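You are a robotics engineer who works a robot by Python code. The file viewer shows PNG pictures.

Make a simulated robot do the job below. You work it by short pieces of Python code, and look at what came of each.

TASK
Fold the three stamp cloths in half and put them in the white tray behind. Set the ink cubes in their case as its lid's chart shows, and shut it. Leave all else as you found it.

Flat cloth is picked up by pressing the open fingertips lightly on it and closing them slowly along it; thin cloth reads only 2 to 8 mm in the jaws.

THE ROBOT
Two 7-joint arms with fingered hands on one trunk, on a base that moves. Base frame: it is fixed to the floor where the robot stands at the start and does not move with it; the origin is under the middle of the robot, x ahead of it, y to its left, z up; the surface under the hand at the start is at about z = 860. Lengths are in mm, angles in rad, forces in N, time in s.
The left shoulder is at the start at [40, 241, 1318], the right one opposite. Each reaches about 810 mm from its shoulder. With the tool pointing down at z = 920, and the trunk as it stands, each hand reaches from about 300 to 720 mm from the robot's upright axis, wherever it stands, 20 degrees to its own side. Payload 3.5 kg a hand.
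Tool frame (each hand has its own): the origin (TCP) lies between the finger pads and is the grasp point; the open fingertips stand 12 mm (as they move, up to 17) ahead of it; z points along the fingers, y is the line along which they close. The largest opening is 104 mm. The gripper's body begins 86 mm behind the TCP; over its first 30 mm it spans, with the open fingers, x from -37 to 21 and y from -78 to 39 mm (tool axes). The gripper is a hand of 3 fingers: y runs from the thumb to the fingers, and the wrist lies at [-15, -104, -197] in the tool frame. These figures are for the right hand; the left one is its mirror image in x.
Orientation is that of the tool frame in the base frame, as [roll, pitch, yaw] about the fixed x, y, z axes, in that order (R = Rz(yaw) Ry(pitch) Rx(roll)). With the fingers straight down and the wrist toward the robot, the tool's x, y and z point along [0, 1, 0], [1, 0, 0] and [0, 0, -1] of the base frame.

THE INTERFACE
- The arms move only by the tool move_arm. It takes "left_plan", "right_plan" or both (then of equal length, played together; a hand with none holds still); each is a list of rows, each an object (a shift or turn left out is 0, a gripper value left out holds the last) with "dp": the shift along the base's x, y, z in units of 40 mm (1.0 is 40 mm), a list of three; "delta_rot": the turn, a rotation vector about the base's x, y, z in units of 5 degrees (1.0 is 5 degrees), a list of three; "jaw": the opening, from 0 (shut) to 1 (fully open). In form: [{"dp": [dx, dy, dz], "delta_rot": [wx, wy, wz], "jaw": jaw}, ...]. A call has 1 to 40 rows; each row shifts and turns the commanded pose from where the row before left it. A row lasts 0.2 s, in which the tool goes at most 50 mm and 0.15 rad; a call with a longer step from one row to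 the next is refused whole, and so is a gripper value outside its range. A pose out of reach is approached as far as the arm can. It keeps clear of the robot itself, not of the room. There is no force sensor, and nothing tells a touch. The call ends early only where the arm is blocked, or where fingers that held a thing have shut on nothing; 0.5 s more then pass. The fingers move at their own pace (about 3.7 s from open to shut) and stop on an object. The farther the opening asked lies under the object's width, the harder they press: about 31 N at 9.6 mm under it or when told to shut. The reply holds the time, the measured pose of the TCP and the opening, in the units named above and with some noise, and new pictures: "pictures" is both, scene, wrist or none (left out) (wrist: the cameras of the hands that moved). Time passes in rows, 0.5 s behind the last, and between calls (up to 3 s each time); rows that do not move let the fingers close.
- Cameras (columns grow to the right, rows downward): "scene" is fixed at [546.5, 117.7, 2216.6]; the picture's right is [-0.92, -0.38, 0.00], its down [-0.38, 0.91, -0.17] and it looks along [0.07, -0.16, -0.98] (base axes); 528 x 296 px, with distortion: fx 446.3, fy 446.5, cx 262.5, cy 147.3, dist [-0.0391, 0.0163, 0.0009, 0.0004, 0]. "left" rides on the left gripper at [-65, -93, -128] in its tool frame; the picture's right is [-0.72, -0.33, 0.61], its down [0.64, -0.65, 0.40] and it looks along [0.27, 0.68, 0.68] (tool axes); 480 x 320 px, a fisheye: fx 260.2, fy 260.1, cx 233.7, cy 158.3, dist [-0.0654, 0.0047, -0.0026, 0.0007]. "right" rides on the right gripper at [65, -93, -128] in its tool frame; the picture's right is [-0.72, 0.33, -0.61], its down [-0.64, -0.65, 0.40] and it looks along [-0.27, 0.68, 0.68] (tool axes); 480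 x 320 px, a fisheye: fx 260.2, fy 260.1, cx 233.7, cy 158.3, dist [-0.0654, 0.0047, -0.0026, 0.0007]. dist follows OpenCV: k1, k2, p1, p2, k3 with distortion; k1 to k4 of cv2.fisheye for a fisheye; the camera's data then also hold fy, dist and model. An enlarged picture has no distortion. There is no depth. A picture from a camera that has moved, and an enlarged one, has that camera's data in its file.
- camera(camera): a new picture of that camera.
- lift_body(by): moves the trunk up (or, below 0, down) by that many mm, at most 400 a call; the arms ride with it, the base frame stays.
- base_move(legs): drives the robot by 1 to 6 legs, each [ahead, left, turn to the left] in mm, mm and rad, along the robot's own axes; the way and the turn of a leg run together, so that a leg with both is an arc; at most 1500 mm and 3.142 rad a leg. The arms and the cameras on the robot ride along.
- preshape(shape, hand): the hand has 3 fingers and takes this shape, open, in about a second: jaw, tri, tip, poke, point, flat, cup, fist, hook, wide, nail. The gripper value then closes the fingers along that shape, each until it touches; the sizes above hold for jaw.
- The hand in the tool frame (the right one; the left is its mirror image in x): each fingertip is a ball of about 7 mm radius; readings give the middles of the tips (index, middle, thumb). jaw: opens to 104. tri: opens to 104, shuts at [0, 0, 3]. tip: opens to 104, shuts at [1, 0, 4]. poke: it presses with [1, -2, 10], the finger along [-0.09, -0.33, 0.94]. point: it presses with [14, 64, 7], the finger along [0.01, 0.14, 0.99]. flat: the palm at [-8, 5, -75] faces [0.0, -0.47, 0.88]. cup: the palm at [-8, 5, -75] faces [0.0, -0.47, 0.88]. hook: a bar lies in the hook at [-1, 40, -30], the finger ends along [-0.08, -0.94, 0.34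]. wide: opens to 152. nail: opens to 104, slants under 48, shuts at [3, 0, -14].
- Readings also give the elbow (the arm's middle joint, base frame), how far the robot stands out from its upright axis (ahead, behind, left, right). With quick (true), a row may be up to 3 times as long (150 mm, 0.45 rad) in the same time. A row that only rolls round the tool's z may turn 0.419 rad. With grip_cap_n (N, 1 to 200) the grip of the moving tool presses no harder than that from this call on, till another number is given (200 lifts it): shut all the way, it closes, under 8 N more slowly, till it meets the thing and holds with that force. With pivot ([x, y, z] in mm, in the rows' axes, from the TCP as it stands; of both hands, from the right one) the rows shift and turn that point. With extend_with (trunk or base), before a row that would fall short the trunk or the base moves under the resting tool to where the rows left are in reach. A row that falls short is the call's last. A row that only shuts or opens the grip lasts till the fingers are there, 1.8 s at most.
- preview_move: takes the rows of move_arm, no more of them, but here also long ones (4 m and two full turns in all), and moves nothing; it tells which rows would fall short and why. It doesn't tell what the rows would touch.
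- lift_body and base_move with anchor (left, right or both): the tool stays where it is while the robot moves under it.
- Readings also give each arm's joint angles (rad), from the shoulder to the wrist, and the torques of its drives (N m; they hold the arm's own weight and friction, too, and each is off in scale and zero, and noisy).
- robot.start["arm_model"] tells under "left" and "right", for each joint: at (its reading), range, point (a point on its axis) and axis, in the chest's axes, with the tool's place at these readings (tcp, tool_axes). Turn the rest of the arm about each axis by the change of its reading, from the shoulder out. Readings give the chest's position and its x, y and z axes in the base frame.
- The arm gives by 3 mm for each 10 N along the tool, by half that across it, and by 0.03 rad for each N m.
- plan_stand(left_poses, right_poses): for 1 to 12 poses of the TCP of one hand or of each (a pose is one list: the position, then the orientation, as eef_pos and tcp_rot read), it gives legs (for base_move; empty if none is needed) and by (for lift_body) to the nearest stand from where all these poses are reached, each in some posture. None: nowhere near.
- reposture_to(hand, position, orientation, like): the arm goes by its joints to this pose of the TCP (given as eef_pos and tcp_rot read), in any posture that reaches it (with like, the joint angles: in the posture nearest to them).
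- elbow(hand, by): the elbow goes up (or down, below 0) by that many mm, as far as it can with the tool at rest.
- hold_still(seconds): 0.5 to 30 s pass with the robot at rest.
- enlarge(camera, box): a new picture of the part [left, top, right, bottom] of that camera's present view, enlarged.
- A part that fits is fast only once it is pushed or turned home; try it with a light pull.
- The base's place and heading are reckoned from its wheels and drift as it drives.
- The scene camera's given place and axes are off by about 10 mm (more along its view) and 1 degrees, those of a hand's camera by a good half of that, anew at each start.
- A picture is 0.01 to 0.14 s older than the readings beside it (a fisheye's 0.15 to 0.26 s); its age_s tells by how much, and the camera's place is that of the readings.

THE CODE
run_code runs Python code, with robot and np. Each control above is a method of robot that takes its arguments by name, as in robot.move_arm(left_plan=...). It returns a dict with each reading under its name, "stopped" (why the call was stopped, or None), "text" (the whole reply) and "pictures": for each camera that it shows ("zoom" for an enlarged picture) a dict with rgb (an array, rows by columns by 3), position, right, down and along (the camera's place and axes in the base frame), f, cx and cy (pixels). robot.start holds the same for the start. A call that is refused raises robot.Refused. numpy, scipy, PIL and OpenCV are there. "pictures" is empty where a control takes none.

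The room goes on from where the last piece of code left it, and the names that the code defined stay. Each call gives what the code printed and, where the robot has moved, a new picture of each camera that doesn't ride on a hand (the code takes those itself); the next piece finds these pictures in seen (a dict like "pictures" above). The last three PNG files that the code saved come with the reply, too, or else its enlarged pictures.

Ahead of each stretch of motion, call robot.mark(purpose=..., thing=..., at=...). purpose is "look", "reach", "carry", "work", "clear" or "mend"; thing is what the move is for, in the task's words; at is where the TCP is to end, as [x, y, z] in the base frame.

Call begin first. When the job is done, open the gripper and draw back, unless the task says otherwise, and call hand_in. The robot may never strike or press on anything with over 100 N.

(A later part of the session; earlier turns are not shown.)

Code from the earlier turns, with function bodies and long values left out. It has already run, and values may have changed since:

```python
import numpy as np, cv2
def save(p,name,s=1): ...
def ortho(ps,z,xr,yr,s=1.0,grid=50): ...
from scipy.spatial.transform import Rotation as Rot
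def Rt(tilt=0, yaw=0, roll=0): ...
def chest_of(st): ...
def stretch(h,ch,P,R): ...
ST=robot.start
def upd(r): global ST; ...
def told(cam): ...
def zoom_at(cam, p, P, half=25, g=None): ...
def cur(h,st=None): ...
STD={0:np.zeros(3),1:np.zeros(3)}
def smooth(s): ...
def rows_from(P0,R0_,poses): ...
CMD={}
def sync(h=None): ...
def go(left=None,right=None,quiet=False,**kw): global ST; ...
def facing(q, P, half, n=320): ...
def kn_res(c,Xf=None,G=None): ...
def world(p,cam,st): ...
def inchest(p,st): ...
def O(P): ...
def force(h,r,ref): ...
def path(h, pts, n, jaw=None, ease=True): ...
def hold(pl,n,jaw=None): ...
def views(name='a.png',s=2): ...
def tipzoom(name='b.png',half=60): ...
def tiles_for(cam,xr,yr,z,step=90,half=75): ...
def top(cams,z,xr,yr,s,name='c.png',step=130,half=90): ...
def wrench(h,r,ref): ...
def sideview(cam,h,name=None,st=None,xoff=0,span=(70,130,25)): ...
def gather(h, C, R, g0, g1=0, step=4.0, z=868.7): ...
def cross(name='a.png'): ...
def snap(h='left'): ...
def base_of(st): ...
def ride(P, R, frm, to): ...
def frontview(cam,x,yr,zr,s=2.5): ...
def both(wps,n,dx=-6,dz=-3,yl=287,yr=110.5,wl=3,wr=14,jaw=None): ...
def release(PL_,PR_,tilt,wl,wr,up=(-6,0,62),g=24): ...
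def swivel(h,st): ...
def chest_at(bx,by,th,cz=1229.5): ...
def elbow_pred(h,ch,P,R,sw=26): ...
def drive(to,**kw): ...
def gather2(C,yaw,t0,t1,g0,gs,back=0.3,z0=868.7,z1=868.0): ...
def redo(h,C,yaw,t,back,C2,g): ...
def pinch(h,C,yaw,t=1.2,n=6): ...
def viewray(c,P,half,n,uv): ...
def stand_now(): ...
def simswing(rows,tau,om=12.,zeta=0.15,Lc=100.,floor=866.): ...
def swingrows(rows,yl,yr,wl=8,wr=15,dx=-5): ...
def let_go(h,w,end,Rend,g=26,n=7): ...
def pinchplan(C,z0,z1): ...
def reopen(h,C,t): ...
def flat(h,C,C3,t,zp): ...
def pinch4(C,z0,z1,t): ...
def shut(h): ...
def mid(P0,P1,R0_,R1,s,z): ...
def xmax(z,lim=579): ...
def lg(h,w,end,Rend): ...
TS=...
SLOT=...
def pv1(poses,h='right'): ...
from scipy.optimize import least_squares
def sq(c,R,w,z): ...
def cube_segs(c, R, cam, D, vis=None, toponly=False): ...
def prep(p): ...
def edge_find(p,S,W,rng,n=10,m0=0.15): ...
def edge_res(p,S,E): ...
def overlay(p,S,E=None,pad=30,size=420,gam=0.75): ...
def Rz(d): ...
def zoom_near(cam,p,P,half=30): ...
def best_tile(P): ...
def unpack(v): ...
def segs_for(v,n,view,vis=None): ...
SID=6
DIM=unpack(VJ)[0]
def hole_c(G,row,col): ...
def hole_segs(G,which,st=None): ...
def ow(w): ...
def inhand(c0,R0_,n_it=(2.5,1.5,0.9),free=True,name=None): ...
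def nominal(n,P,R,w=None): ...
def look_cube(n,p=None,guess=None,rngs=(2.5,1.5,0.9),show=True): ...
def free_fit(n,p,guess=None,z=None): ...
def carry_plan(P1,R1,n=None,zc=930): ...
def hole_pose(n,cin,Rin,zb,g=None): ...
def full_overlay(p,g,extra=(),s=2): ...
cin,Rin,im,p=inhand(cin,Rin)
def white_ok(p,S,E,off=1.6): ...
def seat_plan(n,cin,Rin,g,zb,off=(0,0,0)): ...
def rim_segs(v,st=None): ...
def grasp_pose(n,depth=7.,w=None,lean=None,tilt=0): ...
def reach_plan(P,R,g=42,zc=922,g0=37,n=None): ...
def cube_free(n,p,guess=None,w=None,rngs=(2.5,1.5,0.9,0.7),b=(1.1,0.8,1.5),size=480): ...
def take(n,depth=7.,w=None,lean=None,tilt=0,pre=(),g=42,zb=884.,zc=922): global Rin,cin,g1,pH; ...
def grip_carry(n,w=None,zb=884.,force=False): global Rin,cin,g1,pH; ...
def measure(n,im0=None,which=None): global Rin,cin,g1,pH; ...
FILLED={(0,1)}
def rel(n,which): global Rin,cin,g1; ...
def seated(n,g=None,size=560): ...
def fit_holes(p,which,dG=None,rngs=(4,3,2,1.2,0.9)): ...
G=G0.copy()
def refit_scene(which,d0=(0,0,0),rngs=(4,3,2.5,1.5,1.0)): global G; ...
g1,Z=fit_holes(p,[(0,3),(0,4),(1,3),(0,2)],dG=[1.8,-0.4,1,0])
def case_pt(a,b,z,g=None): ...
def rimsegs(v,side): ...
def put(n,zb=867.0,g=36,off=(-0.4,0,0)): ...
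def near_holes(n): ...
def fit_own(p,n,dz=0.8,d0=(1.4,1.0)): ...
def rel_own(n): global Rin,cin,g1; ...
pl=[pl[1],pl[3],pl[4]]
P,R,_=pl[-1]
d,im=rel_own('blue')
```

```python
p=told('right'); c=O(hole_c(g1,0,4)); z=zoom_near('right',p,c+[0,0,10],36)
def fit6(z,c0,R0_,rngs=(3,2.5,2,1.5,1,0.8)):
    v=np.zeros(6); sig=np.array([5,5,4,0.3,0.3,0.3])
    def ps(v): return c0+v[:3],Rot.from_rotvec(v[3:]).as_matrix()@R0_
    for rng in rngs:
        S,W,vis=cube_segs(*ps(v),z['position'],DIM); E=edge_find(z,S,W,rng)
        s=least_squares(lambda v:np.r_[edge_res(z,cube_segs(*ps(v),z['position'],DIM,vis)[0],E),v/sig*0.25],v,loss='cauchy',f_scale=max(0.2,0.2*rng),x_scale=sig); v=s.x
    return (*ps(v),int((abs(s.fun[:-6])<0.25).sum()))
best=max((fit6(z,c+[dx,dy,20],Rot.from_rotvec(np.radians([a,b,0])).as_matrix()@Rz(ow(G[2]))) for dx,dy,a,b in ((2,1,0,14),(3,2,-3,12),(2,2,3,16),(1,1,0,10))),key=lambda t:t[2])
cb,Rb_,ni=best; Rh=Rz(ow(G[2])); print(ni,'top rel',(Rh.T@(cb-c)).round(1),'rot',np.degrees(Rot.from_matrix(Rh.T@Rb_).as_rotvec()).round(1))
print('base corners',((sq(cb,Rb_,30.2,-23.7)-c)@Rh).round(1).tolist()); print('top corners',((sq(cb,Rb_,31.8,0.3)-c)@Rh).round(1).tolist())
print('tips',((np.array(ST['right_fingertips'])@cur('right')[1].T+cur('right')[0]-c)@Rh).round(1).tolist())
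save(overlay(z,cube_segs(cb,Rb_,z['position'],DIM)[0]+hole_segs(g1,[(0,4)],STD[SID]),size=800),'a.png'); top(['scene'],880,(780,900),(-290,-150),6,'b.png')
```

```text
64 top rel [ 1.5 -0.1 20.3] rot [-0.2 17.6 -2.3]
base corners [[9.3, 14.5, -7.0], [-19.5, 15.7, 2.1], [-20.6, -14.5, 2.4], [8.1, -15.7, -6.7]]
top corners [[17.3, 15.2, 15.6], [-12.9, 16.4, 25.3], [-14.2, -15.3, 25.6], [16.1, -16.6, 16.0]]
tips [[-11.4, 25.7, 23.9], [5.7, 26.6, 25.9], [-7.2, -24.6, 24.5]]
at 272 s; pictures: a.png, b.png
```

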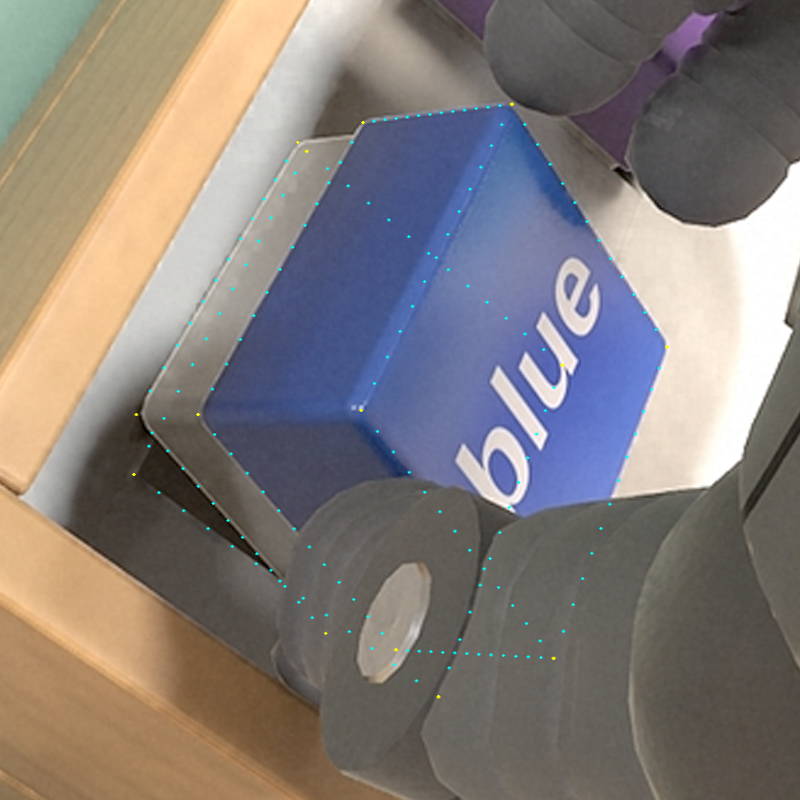

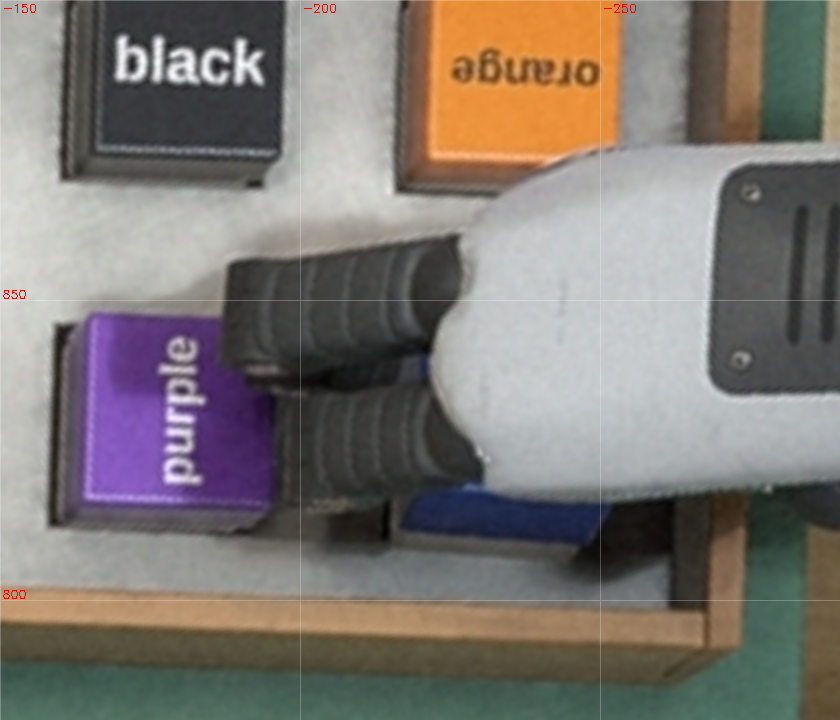

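```python
P,R=CMD['right']; ex=Rh[:,0]; ez=np.array([0,0,1.])
robot.mark(purpose='mend',thing='blue ink cube',at=[float(v) for v in P+ex*9+ez*3])
pl=[(P+ez*7,R,None),(P+ez*11+ex*1,R,30),(P+ez*11+ex*2,R,22),(P+ez*11+ex*3,R,14),(P+ez*11+ex*3,R,14),(P+ez*8.5+ex*3,R,14)]
r=go(right=pl)
p=told('right'); z=zoom_near('right',p,c+[0,0,10],36); cb,Rb_,ni=fit6(z,cb,Rb_,rngs=(2.5,2,1.5,1,0.8)); print(ni,(Rh.T@(cb-c)).round(1),np.degrees(Rot.from_matrix(Rh.T@Rb_).as_rotvec()).round(1))
T=np.array(ST['right_fingertips'])@cur('right')[1].T+cur('right')[0]; print('tips in cube frame',((T-cb)@Rb_).round(1).tolist())
save(overlay(z,cube_segs(cb,Rb_,z['position'],DIM)[0],size=700),'a.png')
```

```text
right pos [828.5, -222.7, 910.2] err [-2.2 -1.   0.4] [0.1 0.  0.1] gap 12.5 elbow [571.0, -411.0, 1197.0] tq [11.46, 0.22, 4.39, 0.25, 0.44, 0.05, -0.06]
t 275.0 out [770.0, 240.0, 340.0, 540.0] chest [293.7, 28.3, 1229.6]
85 [ 1.6 -0.6 20.1] [ 0.5 18.7 -1.2]
tips in cube frame [[-13.6, 14.5, 6.9], [2.6, 15.0, 14.9], [-9.0, -13.5, 10.4]]
at 275 s; pictures: scene, a.png
```

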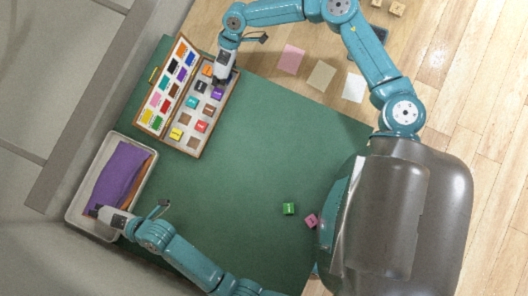

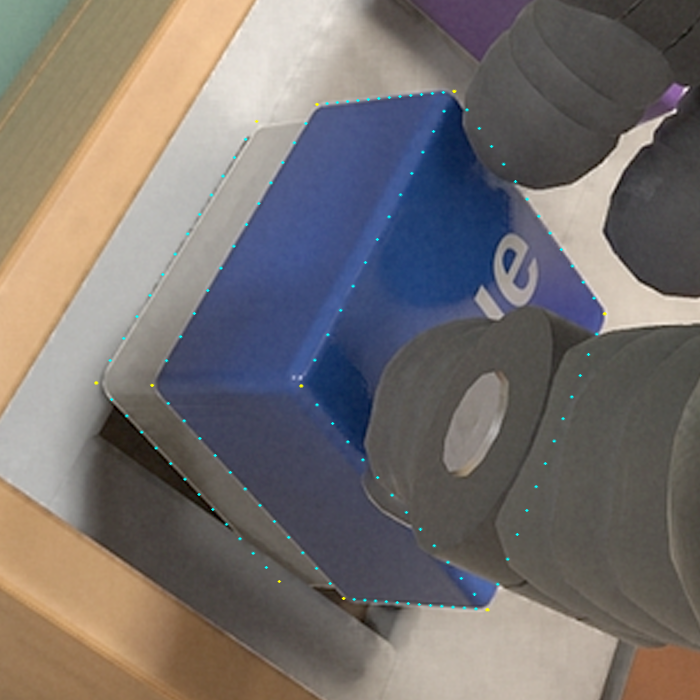

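```python
P,R=CMD['right']
pl=[(P+ez*0.5+ex*1.0,R,7),(P-ez*1.2+ex*1.2,R,7),(P-ez*2.6+ex*1.6,R,7),(P-ez*3.3+ex*4,R,7),(P-ez*4.0+ex*6.3,R,7),(P-ez*4.6+ex*8.3,R,7)]
r=go(right=pl)
p=told('right'); z=zoom_near('right',p,c+[0,0,10],36)
cb,Rb_,ni=max((fit6(z,cb,Rb_),fit6(z,c+[0,0,17],Rh)),key=lambda t:t[2]); print(ni,(Rh.T@(cb-c)).round(1),np.degrees(Rot.from_matrix(Rh.T@Rb_).as_rotvec()).round(1))
T=np.array(ST['right_fingertips'])@cur('right')[1].T+cur('right')[0]; print('tips in cube frame',((T-cb)@Rb_).round(1).tolist())
save(overlay(z,cube_segs(cb,Rb_,z['position'],DIM)[0]+hole_segs(g1,[(0,4)],STD[SID]),size=700),'a.png')
```

```text
right pos [837.2, -223.0, 907.3] err [-1.8 -1.1  2.1] [0.1 0.  0.1] gap 6.0 elbow [577.0, -403.0, 1193.0] tq [11.49, 1.24, 3.45, -0.02, 0.05, -0.06, -0.04]
t 276.6 out [770.0, 240.0, 340.0, 530.0] chest [293.5, 28.5, 1229.6]
82 [ 1.5 -1.7 20.7] [-1.9 18.6  1.7]
tips in cube frame [[-5.0, 14.2, 7.9], [11.3, 10.8, 14.5], [0.5, -8.5, 10.0]]
at 277 s; pictures: scene, a.png
```

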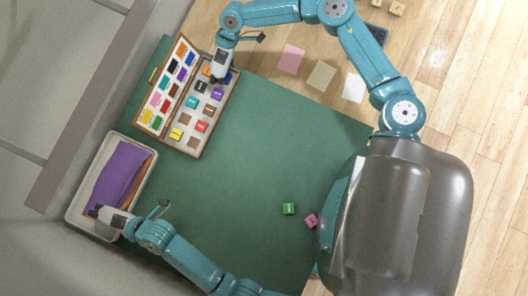

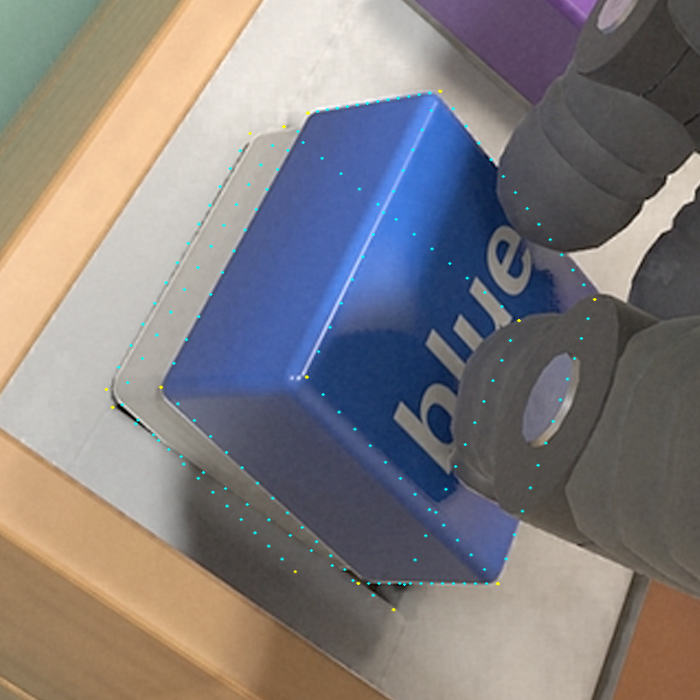

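```python
P,R=CMD['right']; Pm,Rm=cur('right'); e=P-Pm
robot.mark(purpose='mend',thing='blue ink cube',at=[float(v) for v in c+ex*-20+ez*25])
tgt=c+Rh@np.array([-24.5,0.5,40.]); Pq=tgt-R@np.array([1.6,0.3,3.4])+[1.9,1.0,0]
r=go(right=[(P+ez*7-ex*2,R,None),((P+Pq)/2+ez*6,R,None),(Pq,R,None)])
r=upd(robot.preshape(shape='poke',hand='right')); print(r['right_fingertips'],r['right_finger_gap'])
p=told('right'); z=zoom_near('right',p,c+[-5,0,18],40); cb,Rb_,ni=fit6(z,cb,Rb_); print(ni,(Rh.T@(cb-c)).round(1),np.degrees(Rot.from_matrix(Rh.T@Rb_).as_rotvec()).round(1))
T=np.array(ST['right_fingertips'])@cur('right')[1].T+cur('right')[0]; print('tips in hole frame',((T-c)@Rh).round(1).tolist())
save(overlay(z,cube_segs(cb,Rb_,z['position'],DIM)[0]+hole_segs(g1,[(0,4)],STD[SID]),size=700),'a.png'); save(p,'b.png',2)
```

```text
right pos [808.5, -223.0, 918.4] err [-2.3 -1.3  0.8] [ 0.1 -0.1  0.1] gap 7.0 elbow [555.0, -427.0, 1203.0] tq [10.94, 0.49, 4.94, 0.25, 0.55, -0.09, -0.08]
t 277.6 out [770.0, 240.0, 340.0, 550.0] chest [293.6, 28.3, 1229.6]
t 279.2 stopped None {'L_eef_pos': [954.7, 280.1, 965.7], 'R_eef_pos': [808.8, -223.0, 918.2], 'L_finger_gap': 26.0, 'R_finger_gap': 0.0, 'L_elbow': [503.0, 335.0, 1036.0], 'R_elbow': [555.0, -427.0, 1202.0], 'robot x, y, heading': [250.6, 23.5, 0.151], 'stands out': [770.0, 240.0, 340.0, 550.0], 'chest position': [293.7, 28.3, 1229.6]}
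[[2.4, 5.5, 3.8], [-9.6, -3.0, -44.6], [10.9, -0.1, -38.0]] 0.0
57 [-6.1 -7.2 31.1] [ 2.7 18.9  5.3]
tips in hole frame [[-25.3, 5.5, 40.3], [-17.3, -4.6, 89.2], [-37.2, -1.1, 81.1]]
at 279 s; pictures: scene, a.png, b.png
```

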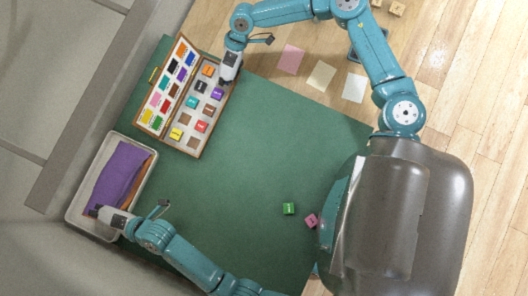

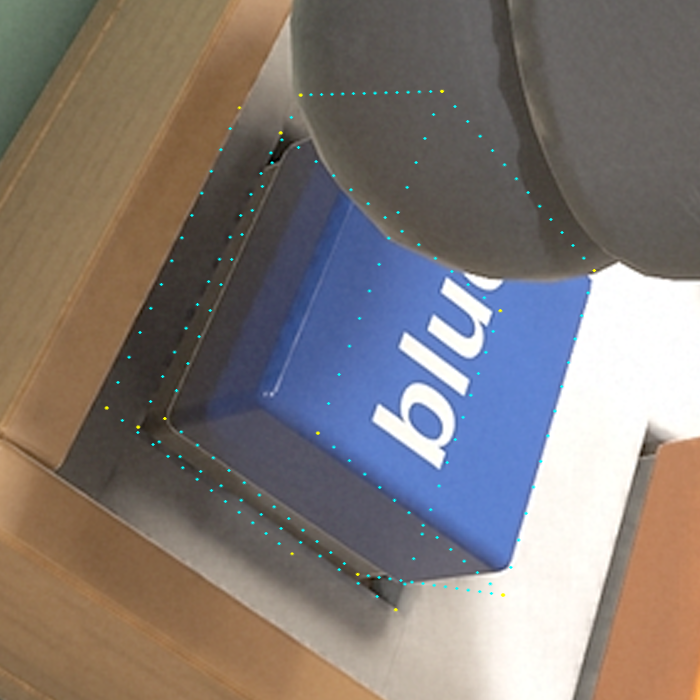

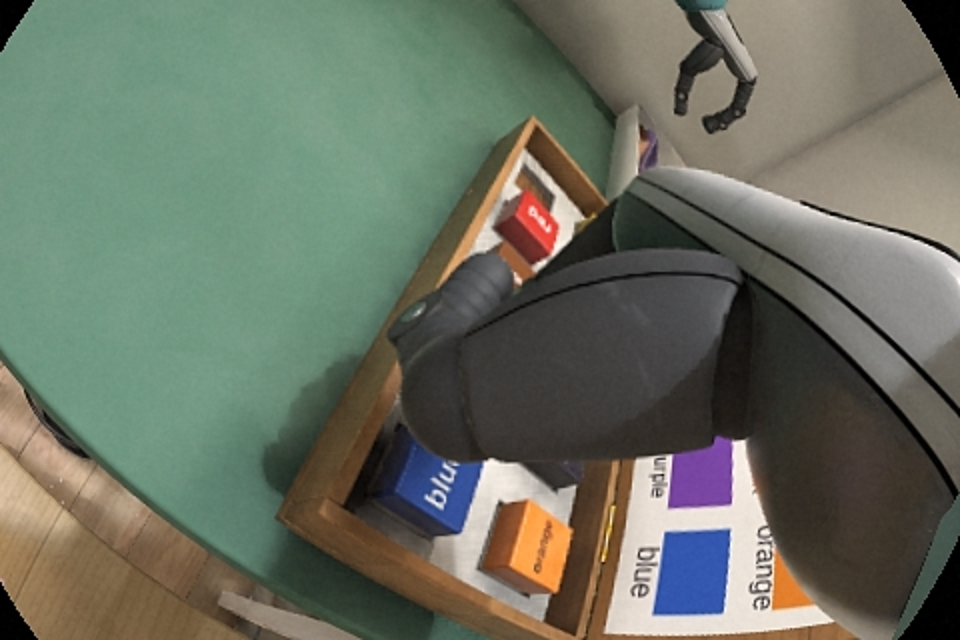

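```python
cb,Rb_,ni=fit6(z,c+[0,0,17],Rh); print(ni,(Rh.T@(cb-c)).round(1),np.degrees(Rot.from_matrix(Rh.T@Rb_).as_rotvec()).round(1))
c2=O(hole_c(g1,1,4)); z2=zoom_near('right',p,c2+[0,0,10],36); cb2,Rb2,ni=fit6(z2,c2+[0,0,17],Rh); print('orange',ni,(Rh.T@(cb2-c2)).round(1),np.degrees(Rot.from_matrix(Rh.T@Rb2).as_rotvec()).round(1))
save(np.hstack([overlay(z,cube_segs(cb,Rb_,z['position'],DIM)[0],size=600),overlay(z2,cube_segs(cb2,Rb2,z2['position'],DIM)[0],size=600)]),'a.png')
ims=refit_scene([(0,0),(1,1)]); top(['scene'],890,(780,940),(-290,50),4,'b.png')
```

```text
74 [ 0.5  0.3 16.4] [0.7 0.4 2.1]
orange 80 [-0.5 -1.  18.3] [1.5 0.8 1.3]
case [ 860.67 -121.66   -2.17] moved [-0.1  -0.19 -0.03] from start [-0.04 -8.34  0.1 ] [((0, 0), 40), ((1, 1), 40)] 0.02
at 279 s; pictures: a.png, b.png
```

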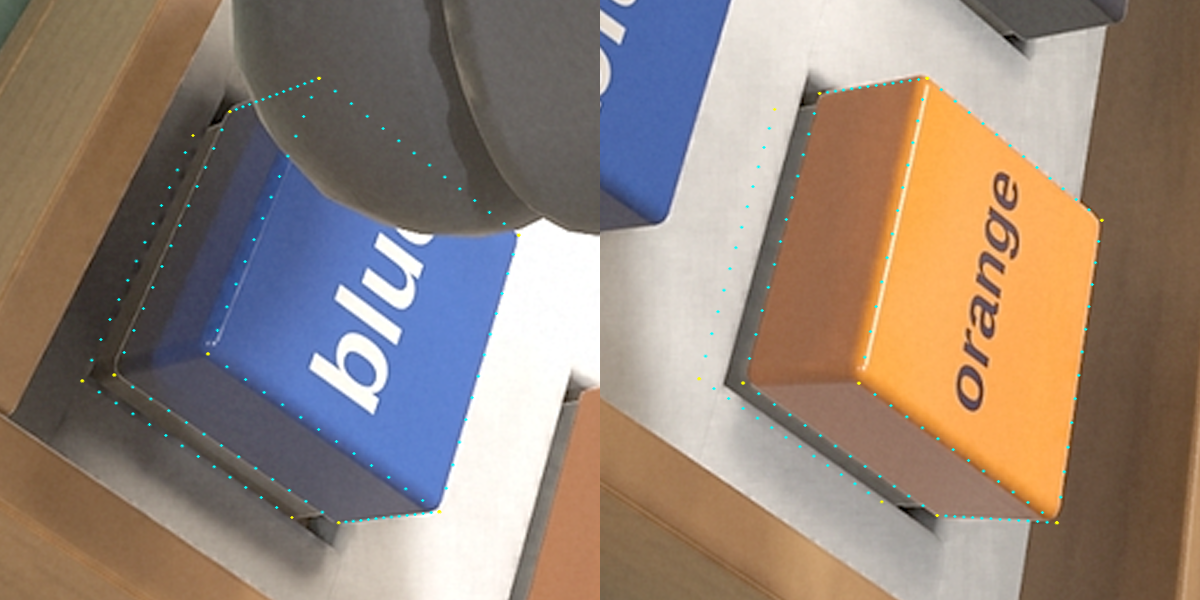

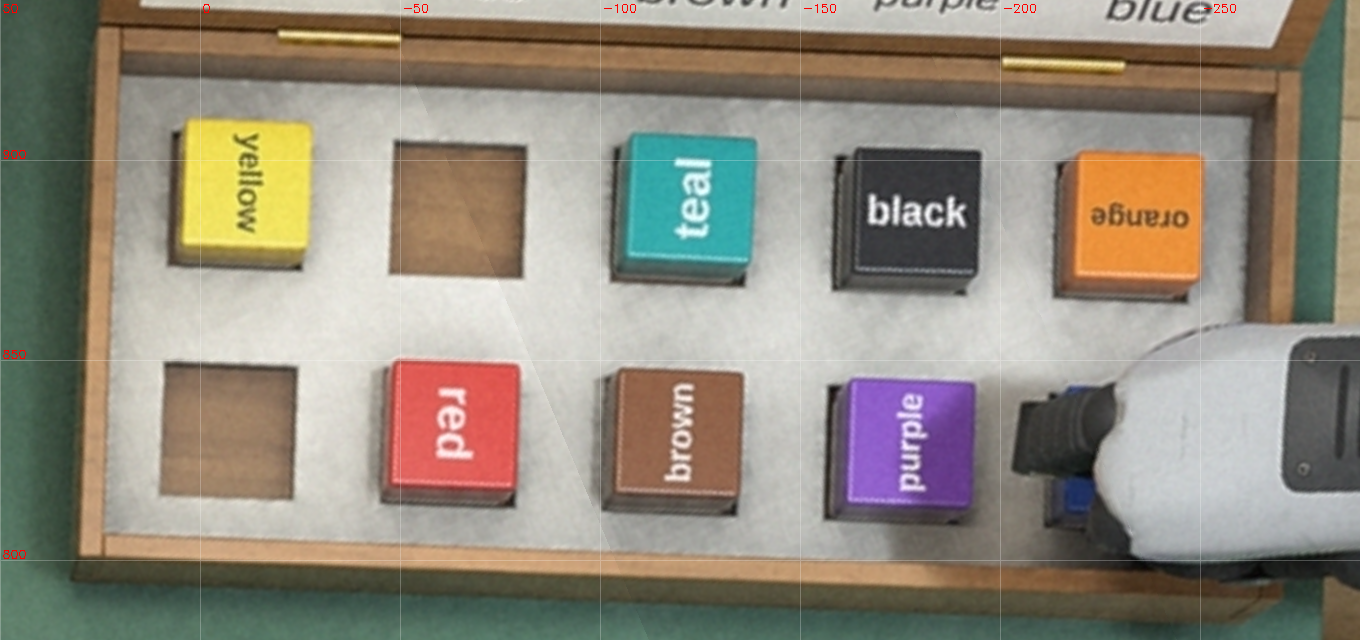

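```python
FILLED.add((0,4)); print(FILLED)
robot.mark(purpose='reach',thing='green ink cube',at=[float(v) for v in grasp_pose('green',5)[0]])
r=upd(robot.lift_body(by=50)); r=upd(robot.preshape(shape='jaw',hand='right')); sync(); ch=chest_of(ST); print(r['right_finger_gap'],r['left_elbow'])
for n,opts in (('green',[(114.5,-6,0)]),('pink',[(147,-6,0),(147,-10,0),(147,-12,0),(147,0,0)])):
    for w,l,t in opts:
        P,R=grasp_pose(n,5.5,w,l,t); pl=path('right',[(P+[60,-30,45],R),(P+[0,0,25],R),(P,R)],24); print(n,w,l,t,len(pl),pv1(pl)[:170].replace('\n',' '))
for l in (-6,-10,-12): print(l,stretch('right',ch,O(hole_c(G,1,1))+[-2.5,0,15],Rt(0,88.5,l)),stretch('right',ch,O(hole_c(G,0,0))+[-2.5,0,25],Rt(0,88.5,l)))
```

```text
{(0, 1), (1, 2), (0, 4), (0, 3), (1, 4), (0, 2), (1, 0), (1, 3)}
t 280.4 stopped None {'L_eef_pos': [955.3, 280.6, 1014.7], 'R_eef_pos': [809.3, -223.0, 966.7], 'L_finger_gap': 26.0, 'R_finger_gap': 0.0, 'L_elbow': [497.0, 294.0, 1083.0], 'R_elbow': [534.0, -408.0, 1165.0], 'robot x, y, heading': [250.6, 23.5, 0.149], 'stands out': [770.0, 240.0, 300.0, 540.0], 'chest position': [282.5, 26.6, 1279.7]}
t 281.3 stopped None {'L_eef_pos': [954.7, 280.6, 1015.7], 'R_eef_pos': [809.1, -222.8, 967.8], 'L_finger_gap': 26.0, 'R_finger_gap': 97.2, 'L_elbow': [497.0, 294.0, 1083.0], 'R_elbow': [534.0, -409.0, 1165.0], 'robot x, y, heading': [250.6, 23.5, 0.151], 'stands out': [770.0, 240.0, 300.0, 540.0], 'chest position': [281.9, 26.6, 1279.8]}
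97.2 [497.0, 294.0, 1083.0]
green 114.5 -6 0 24 every row is in reach right 
pink 147 -6 0 24 every row is in reach right 
pink 147 -10 0 24 every row is in reach right 
pink 147 -12 0 24 every row is in reach right 
pink 147 0 0 24 every row is in reach right 
-6 580.2676508594997 532.0155156757404
-10 567.6823779503012 519.783649305636
-12 561.56443230669 513.8544890387413
at 281 s; pictures: scene
```

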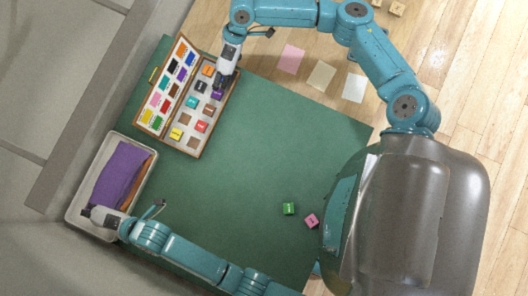

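```python
def grip_carry(n,w=None,zb=884.,xc=-2.0,depth=None):
    global cin,Rin,g1,pH
    p=told('right'); v,d,ni,im0=cube_free(n,p,rngs=(4,3,2,1.2,0.8))
    if ni<40 or np.abs(d[:2]).max()>4 or abs(d[2])>5: save(im0,'a.png'); save(p,'b.png',2); print('not as expected'); return False
    P,R=CMD['right']; Pm,Rm=cur('right'); cw=O([v[0],v[1],v[3]]); ci=Rm.T@(cw-Pm); dl=Rm@np.array([ci[0]-xc,ci[1]-1.2,0]); dl[2]=0; print('cube in tool',ci.round(1),'shift',dl.round(1))
    P=P+dl
    r=go(right=[(P,R,38),(P,R,33),(P,R,28),(P,R,23),(P,R,23)],quiet=True,grip_cap_n=8); print('gap',r['right_finger_gap'],r['right_fingertips'])
    if not 27<r['right_finger_gap']<33: save(im0,'a.png'); save(told('right'),'b.png',2); return False
    Pm,Rm=cur('right'); ww=v[2] if w is None else v[2]+90*round((w-v[2])/90); cin=np.array([xc,1.3,ci[2]]); Rin=Rm.T@Rz(ow(ww))
    P1,R1=hole_pose(n,cin,Rin,zb+1.0); P1=P1+[1.8,1.4,0]; pl=carry_plan(P1,R1); t=pv1(pl)
    if not t.startswith('every'): print(t); return False
    robot.mark(purpose='carry',thing=n+' ink cube',at=[float(v) for v in P1-[0,0,zb-868]])
    r=go(right=pl)
    cin,Rin,im,pH=inhand(cin,Rin,n_it=(3.5,2.5,1.5,0.9)); print('cin',cin.round(1))
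    d,im=rel_own(n); save(np.hstack([cv2.resize(im0,(560,560)),im]),'a.png'); save(full_overlay(pH,g1),'b.png'); return True
P,R=grasp_pose('green',4.8); P0,R0_=CMD['right']
pl=path('right',[(P+[45,-38,52],Rt(0,111,-6)),(P+[2,-2,24],R),(P,R)],18,jaw=43)
t=pv1(pl); print(t,[q[0].round().tolist() for q in pl[-8:]])
if t.startswith('every'):
    r=go(right=pl)
    if not r['stopped']: grip_carry('green',zb=885.)
```

```text
every row is in reach
right  [[584.0, -15.0, 945.0], [559.0, 6.0, 939.0], [537.0, 26.0, 934.0], [514.0, 45.0, 925.0], [497.0, 59.0, 914.0], [492.0, 63.0, 901.0], [491.0, 64.0, 887.0], [491.0, 64.0, 881.0]]
right pos [490.5, 64.6, 882.4] err [-0.3  0.1  1. ] [ 0.2  0.  -0.3] gap 43.7 elbow [511.0, -311.0, 1052.0] tq [7.25, -0.54, 3.0, 4.25, 0.25, 0.56, -0.03]
t 287.8 out [770.0, 240.0, 300.0, 430.0] chest [281.9, 26.6, 1279.4]
green seen off by [0.3 1.4 1.1 0.2] inliers 84 of 87
cube in tool [-4.7  1.6 -1.1] shift [2.3 1.5 0. ]
gap 29.1 [[6.3, 21.1, 3.7], [-10.6, 22.8, 3.6], [0.4, -20.8, 3.1]]
right pos [836.9, 0.1, 908.9] err [0.3 0.6 0.9] [-0.1  0.1  0. ] gap 28.9 elbow [593.0, -258.0, 1124.0] tq [14.67, 0.89, 3.25, 3.5, 0.39, 0.45, 0.01]
t 293.8 out [770.0, 240.0, 300.0, 400.0] chest [282.0, 26.8, 1279.4]
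in hand: shift [ 0.6 -0.1  0. ] turn [ 0.3  2.  -1.6] inliers 84 of 85 top [838.2   1.3 910.1] tilt [2.1 0.5]
cin [-1.4  1.2 -1.1]
in hand: shift [-0.  -0.1 -0.2] turn [0.1 0.1 0. ] inliers 82 of 82 top [838.2   1.1 910.3] tilt [2.2 0.6]
own hole shift [1.67 1.97] points [12 12] inl 24
bottom minus hole [-1.  -0.4 12.9]
at 294 s; pictures: scene, a.png, b.png
```

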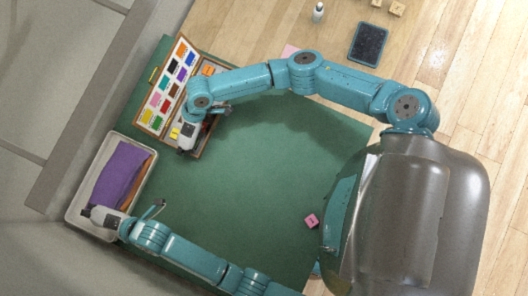

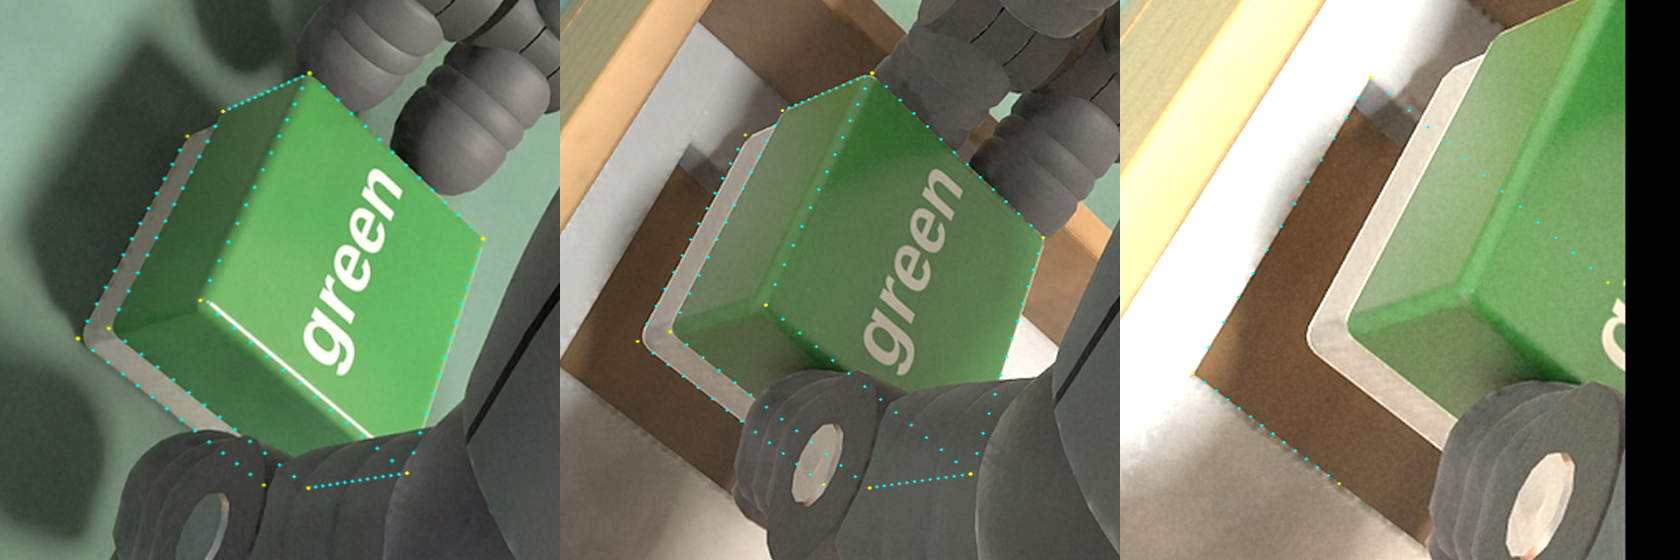

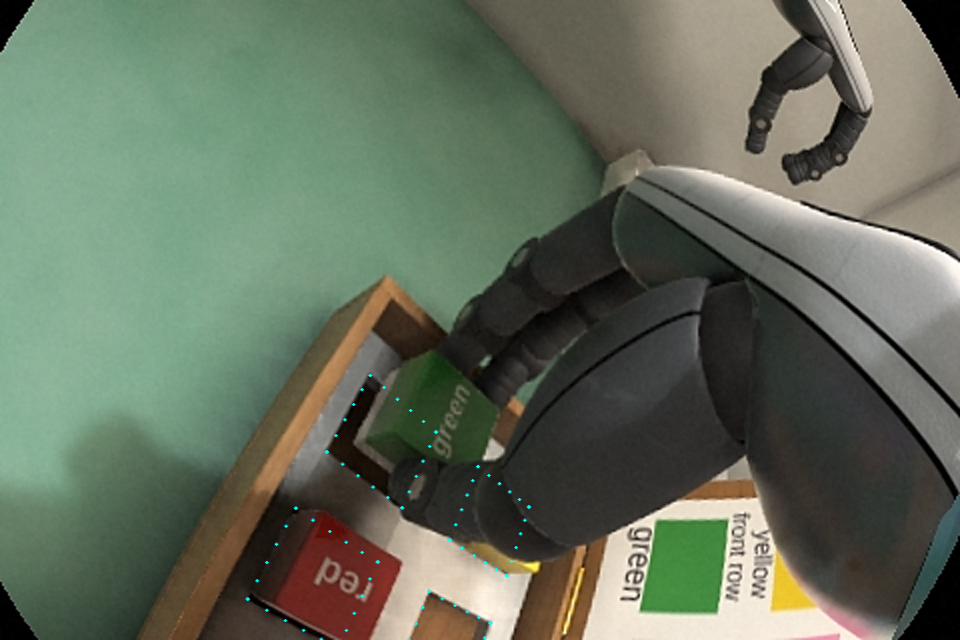

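```python
gz,Z=fit_holes(told('right'),[(0,0),(1,1)],dG=[1.6,1.8,0.8,0]); 
robot.mark(purpose='carry',thing='green ink cube',at=[838.,0.,899.])
pl=seat_plan('green',cin,Rin,g1,875.7,off=(0,-0.8,0)); pl=[pl[1],pl[2],pl[3],pl[4]]; P,R,_=pl[-1]
r=go(right=pl); d,im=rel_own('green')
if np.abs(d[:2]).max()<1.4:
    robot.mark(purpose='clear',thing='green ink cube',at=[float(v) for v in P+[0,0,25]])
    r=go(right=[(P+[0,-0.6,0.6],R,39.5),(P+[0,-1.6,1.8],R,39.5),(P+[0,-1.6,1.8],R,39.5)]); print(r['right_fingertips'])
save(np.hstack([im,seated('green')]),'a.png')
```

```text
holes shift [1.53 1.85 1.3  0.17] inliers 38 [((0, 0), 16), ((1, 1), 24)]
move by [  0.2  -0.6 -10.6] [ 0.6 -2.2 -1.5]
right pos [836.9, -1.3, 898.6] err [ 0.1 -0.1  1.1] [ 0.   0.4 -0. ] gap 28.9 elbow [587.0, -265.0, 1116.0] tq [13.78, -0.01, 3.62, 3.66, 0.39, 0.53, -0.05]
t 294.8 out [770.0, 240.0, 300.0, 410.0] chest [281.9, 26.5, 1279.4]
in hand: shift [0.3 0.4 0.1] turn [ 0.2 -1.7  0.6] inliers 71 of 78 top [8.380e+02 1.000e-01 8.999e+02] tilt [-1.3  0.1]
own hole shift [1.08 0.68] points [12 12] inl 24
bottom minus hole [0.7 0.1 2.5]
right pos [836.9, -3.0, 900.5] err [ 0.1 -0.2  1.2] [ 0.1  0.3 -0.1] gap 39.5 elbow [587.0, -267.0, 1116.0] tq [13.01, -0.59, 3.09, 3.9, 0.55, 0.4, -0.02]
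t 296.7 out [770.0, 240.0, 300.0, 410.0] chest [281.9, 26.3, 1279.4]
[[5.6, 25.7, 4.1], [-11.5, 27.2, 3.3], [0.0, -26.3, 2.5]]
at 297 s; pictures: scene, a.png
```

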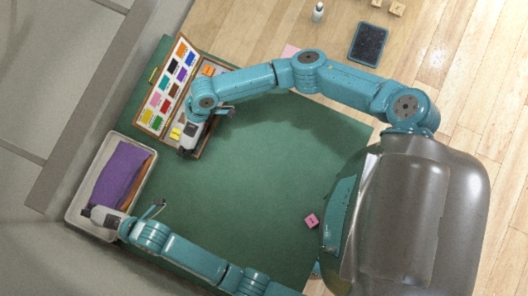

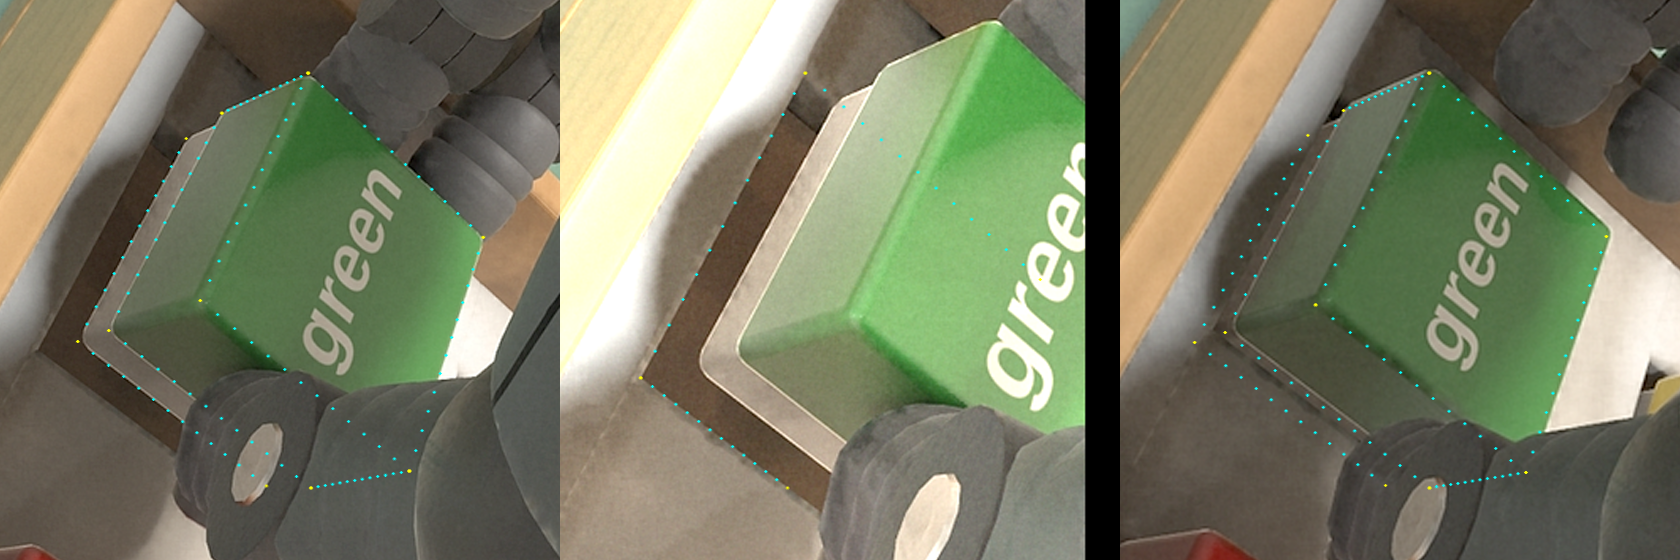

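```python
FILLED.add((0,0))
P,R=grasp_pose('pink',6.3,147,-11); P0,R0_=CMD['right']
pl=path('right',[(P0+[-2,-1,20],R0_),(P0+[-45,0,34],Rt(0,93,-8)),(P+[45,-12,46],Rt(0,143,-11)),(P+[2,-1,24],R),(P,R)],21,jaw=43)
t=pv1(pl); print(t,[q[0].round().tolist() for q in pl])
if t.startswith('every'):
    robot.mark(purpose='reach',thing='pink ink cube',at=[float(v) for v in P])
    r=go(right=pl)
    if not r['stopped']:
        refit_scene([(1,1)])
        grip_carry('pink',w=147,zb=886.)
```

```text
every row is in reach
right  [[837.0, -3.0, 904.0], [835.0, -4.0, 917.0], [829.0, -4.0, 925.0], [810.0, -3.0, 931.0], [786.0, -3.0, 933.0], [762.0, -1.0, 933.0], [734.0, 2.0, 933.0], [705.0, 6.0, 933.0], [673.0, 11.0, 933.0], [641.0, 17.0, 932.0], [608.0, 24.0, 931.0], [576.0, 31.0, 931.0], [544.0, 39.0, 930.0], [515.0, 46.0, 928.0], [487.0, 52.0, 927.0], [463.0, 58.0, 926.0], [438.0, 64.0, 921.0], [420.0, 69.0, 910.0], [416.0, 70.0, 898.0], [415.0, 71.0, 885.0], [415.0, 71.0, 880.0]]
right pos [414.6, 70.6, 880.6] err [-0.2 -0.1  0.9] [-0.1 -0.   0.1] gap 43.2 elbow [513.0, -280.0, 1043.0] tq [5.38, -0.96, 2.18, 4.27, 0.34, 0.61, -0.06]
t 301.2 out [770.0, 240.0, 300.0, 400.0] chest [281.9, 26.5, 1279.8]
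case [ 860.7  -121.65   -2.13] moved [0.03 0.   0.05] from start [-0.   -8.34  0.15] [((1, 1), 40)] 0.0
pink seen off by [ 0.1  1.   0.8 -2.6] inliers 83 of 83
cube in tool [-4.9  0.3  0.3] shift [2.3 2.  0. ]
gap 32.5 [[5.3, 20.7, 4.4], [-11.3, 23.3, 2.7], [-0.1, -21.2, 1.5]]
right pos [892.9, -58.0, 911.0] err [-0.2  0.1  0.7] [0.2 0.3 0.1] gap 32.5 elbow [605.0, -251.0, 1145.0] tq [15.73, 0.61, 2.87, 3.86, 0.44, 0.34, -0.09]
t 308.0 out [770.0, 240.0, 300.0, 400.0] chest [281.9, 26.6, 1279.8]
in hand: shift [ 0.3 -0.1 -3.6] turn [ 1.1 -3.  -0.8] inliers 78 of 83 top [894.  -56.9 914.5] tilt [-2.7  1.1]
cin [-1.7  1.2 -3.3]
in hand: shift [ 0. -0. -0.] turn [-0.1 -0.1  0.1] inliers 78 of 82 top [894.  -56.9 914.6] tilt [-2.8  1. ]
own hole shift [ 1.73 -0.48] points [12 12] inl 24
bottom minus hole [ 0.   1.4 17.2]
at 308 s; pictures: scene, a.png, b.png
```

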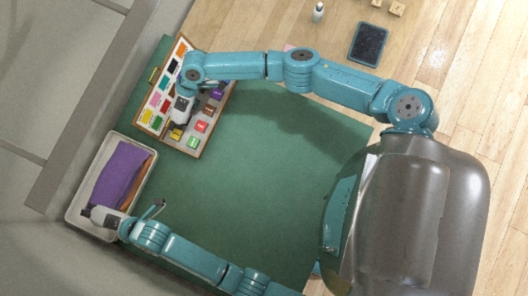

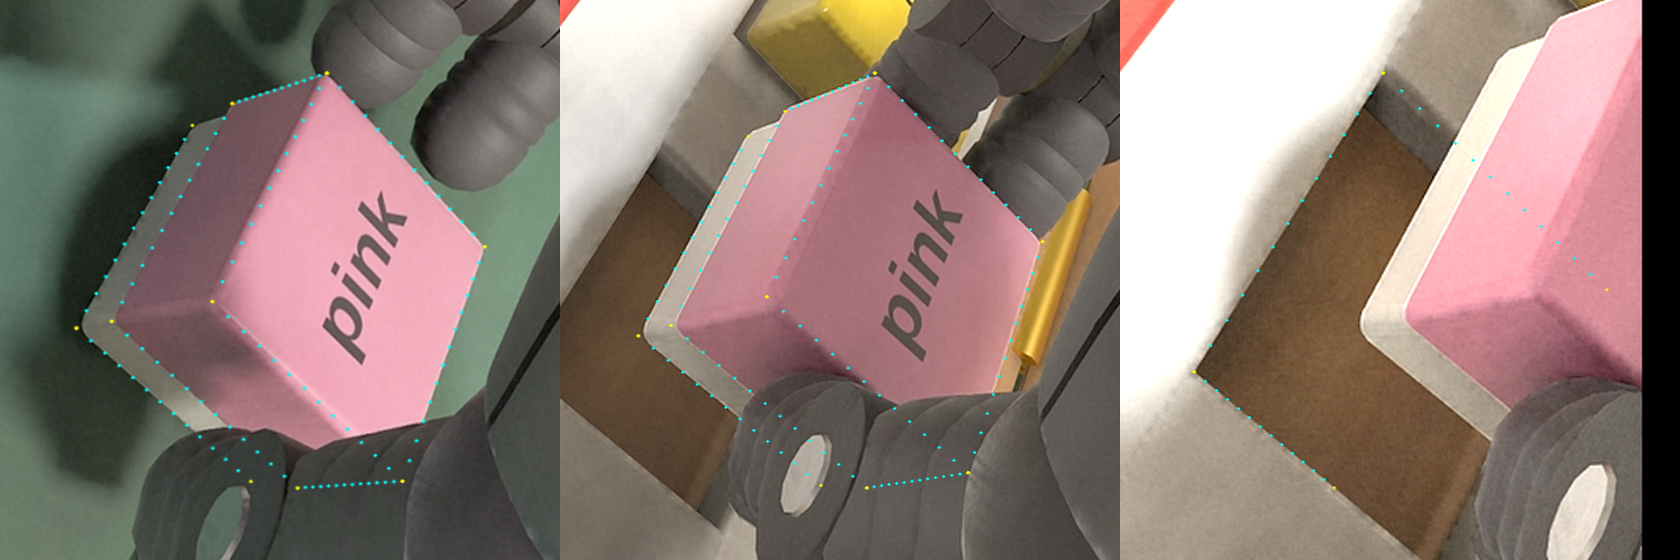

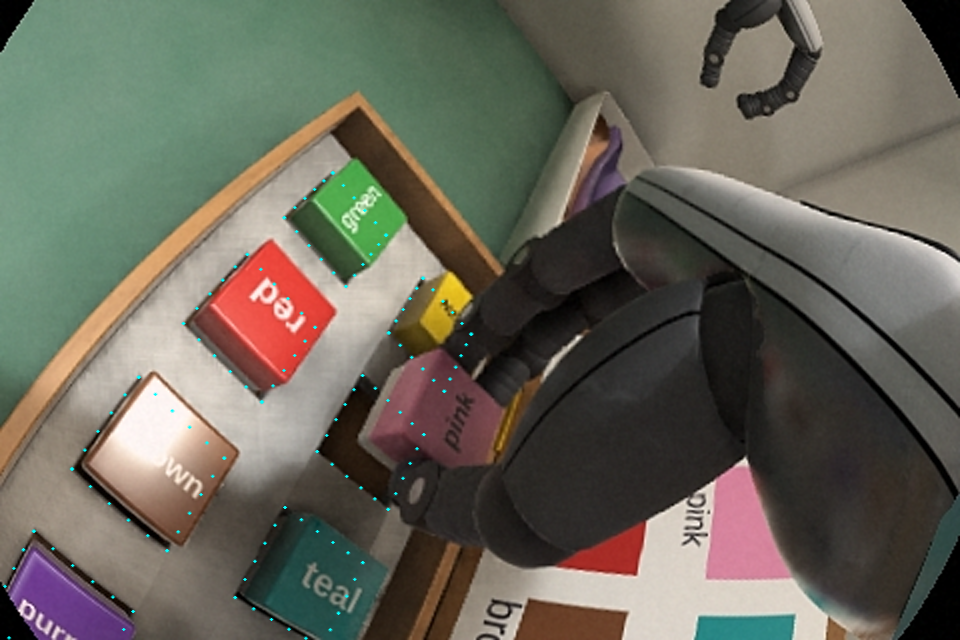

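```python
robot.mark(purpose='carry',thing='pink ink cube',at=[893.,-59.,890.])
pl=seat_plan('pink',cin,Rin,g1,868.3,off=(-0.5,0,0)); P,R,_=pl[-1]
t=pv1(pl); print(t)
if t.startswith('every'):
    r=go(right=pl); d,im=rel_own('pink')
    if d[2]<-2 and np.abs(d[:2]).max()<2.6:
        robot.mark(purpose='clear',thing='pink ink cube',at=[float(v) for v in P+[0,0,25]])
        r=go(right=[(P,R,36.5),(P,R,36.5)]); print(r['right_fingertips'])
    save(np.hstack([im,seated('pink')]),'a.png')
```

```text
move by [  0.4  -1.8 -22.1] [ 1.1  2.8 -0.6]
every row is in reach
right 
right pos [893.3, -59.6, 889.2] err [-0.2  0.3  1. ] [0.  0.1 0. ] gap 32.5 elbow [610.0, -227.0, 1149.0] tq [15.43, 0.88, 1.91, 3.51, 0.42, 0.08, -0.03]
t 309.5 out [770.0, 240.0, 300.0, 370.0] chest [281.9, 26.6, 1279.8]
in hand: shift [ 0.4 -0.3 -0.3] turn [ 0.3 -0.1 -0. ] inliers 74 of 78 top [894.1 -58.8 893. ] tilt [-0.3  0.5]
own hole shift [1.25 2.38] points [12 12] inl 20
bottom minus hole [-0.3 -3.1 -4.5]
at 309 s; pictures: scene, a.png
```

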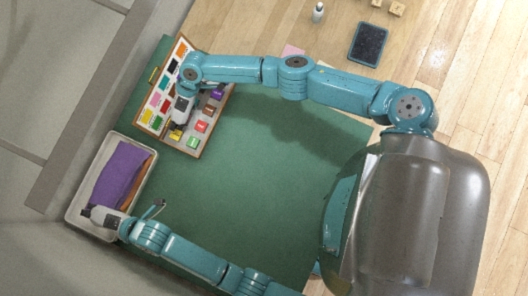

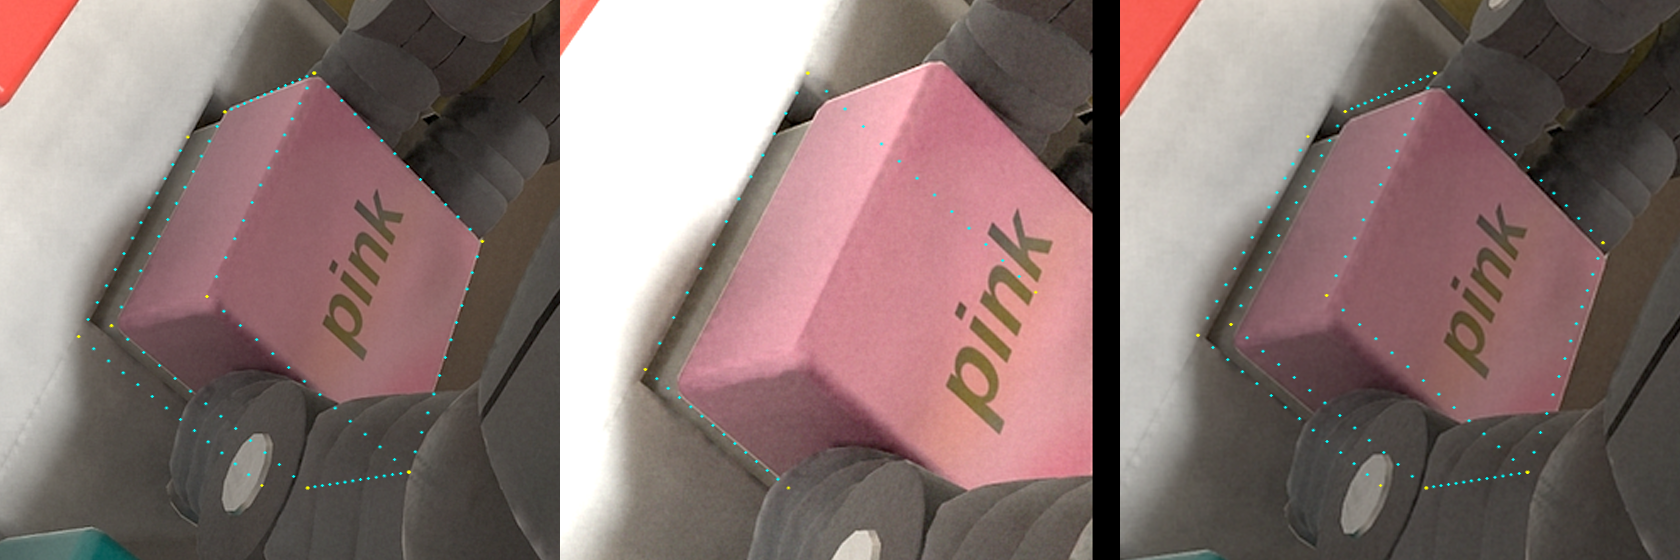

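```python
robot.mark(purpose='clear',thing='pink ink cube',at=[float(v) for v in P+[0,0,25]])
P,R=CMD['right']; r=go(right=[(P,R,36.5),(P+[0,0.3,0],R,36.5)]); FILLED.add((1,1))
pS=told('scene'); zS=world(zoom_at('scene',pS,[985,-125,1020],90),'scene',0)
save(np.hstack([seated('pink'),cv2.resize(zS['rgb'],(int(560*zS['rgb'].shape[1]/zS['rgb'].shape[0]),560))]),'a.png'); views('b.png')
save(ortho(TS,1018,(900,1060),(-290,60),4),'c.png')
```

```text
right pos [893.2, -60.1, 889.4] err [-0.3 -0.5  1.2] [-0.1  0.1 -0. ] gap 34.3 elbow [610.0, -228.0, 1149.0] tq [15.53, 0.13, 2.16, 3.61, 0.51, 0.1, -0.08]
t 310.4 out [770.0, 240.0, 300.0, 370.0] chest [281.8, 26.6, 1279.9]
at 310 s; pictures: scene, a.png, b.png, c.png
```

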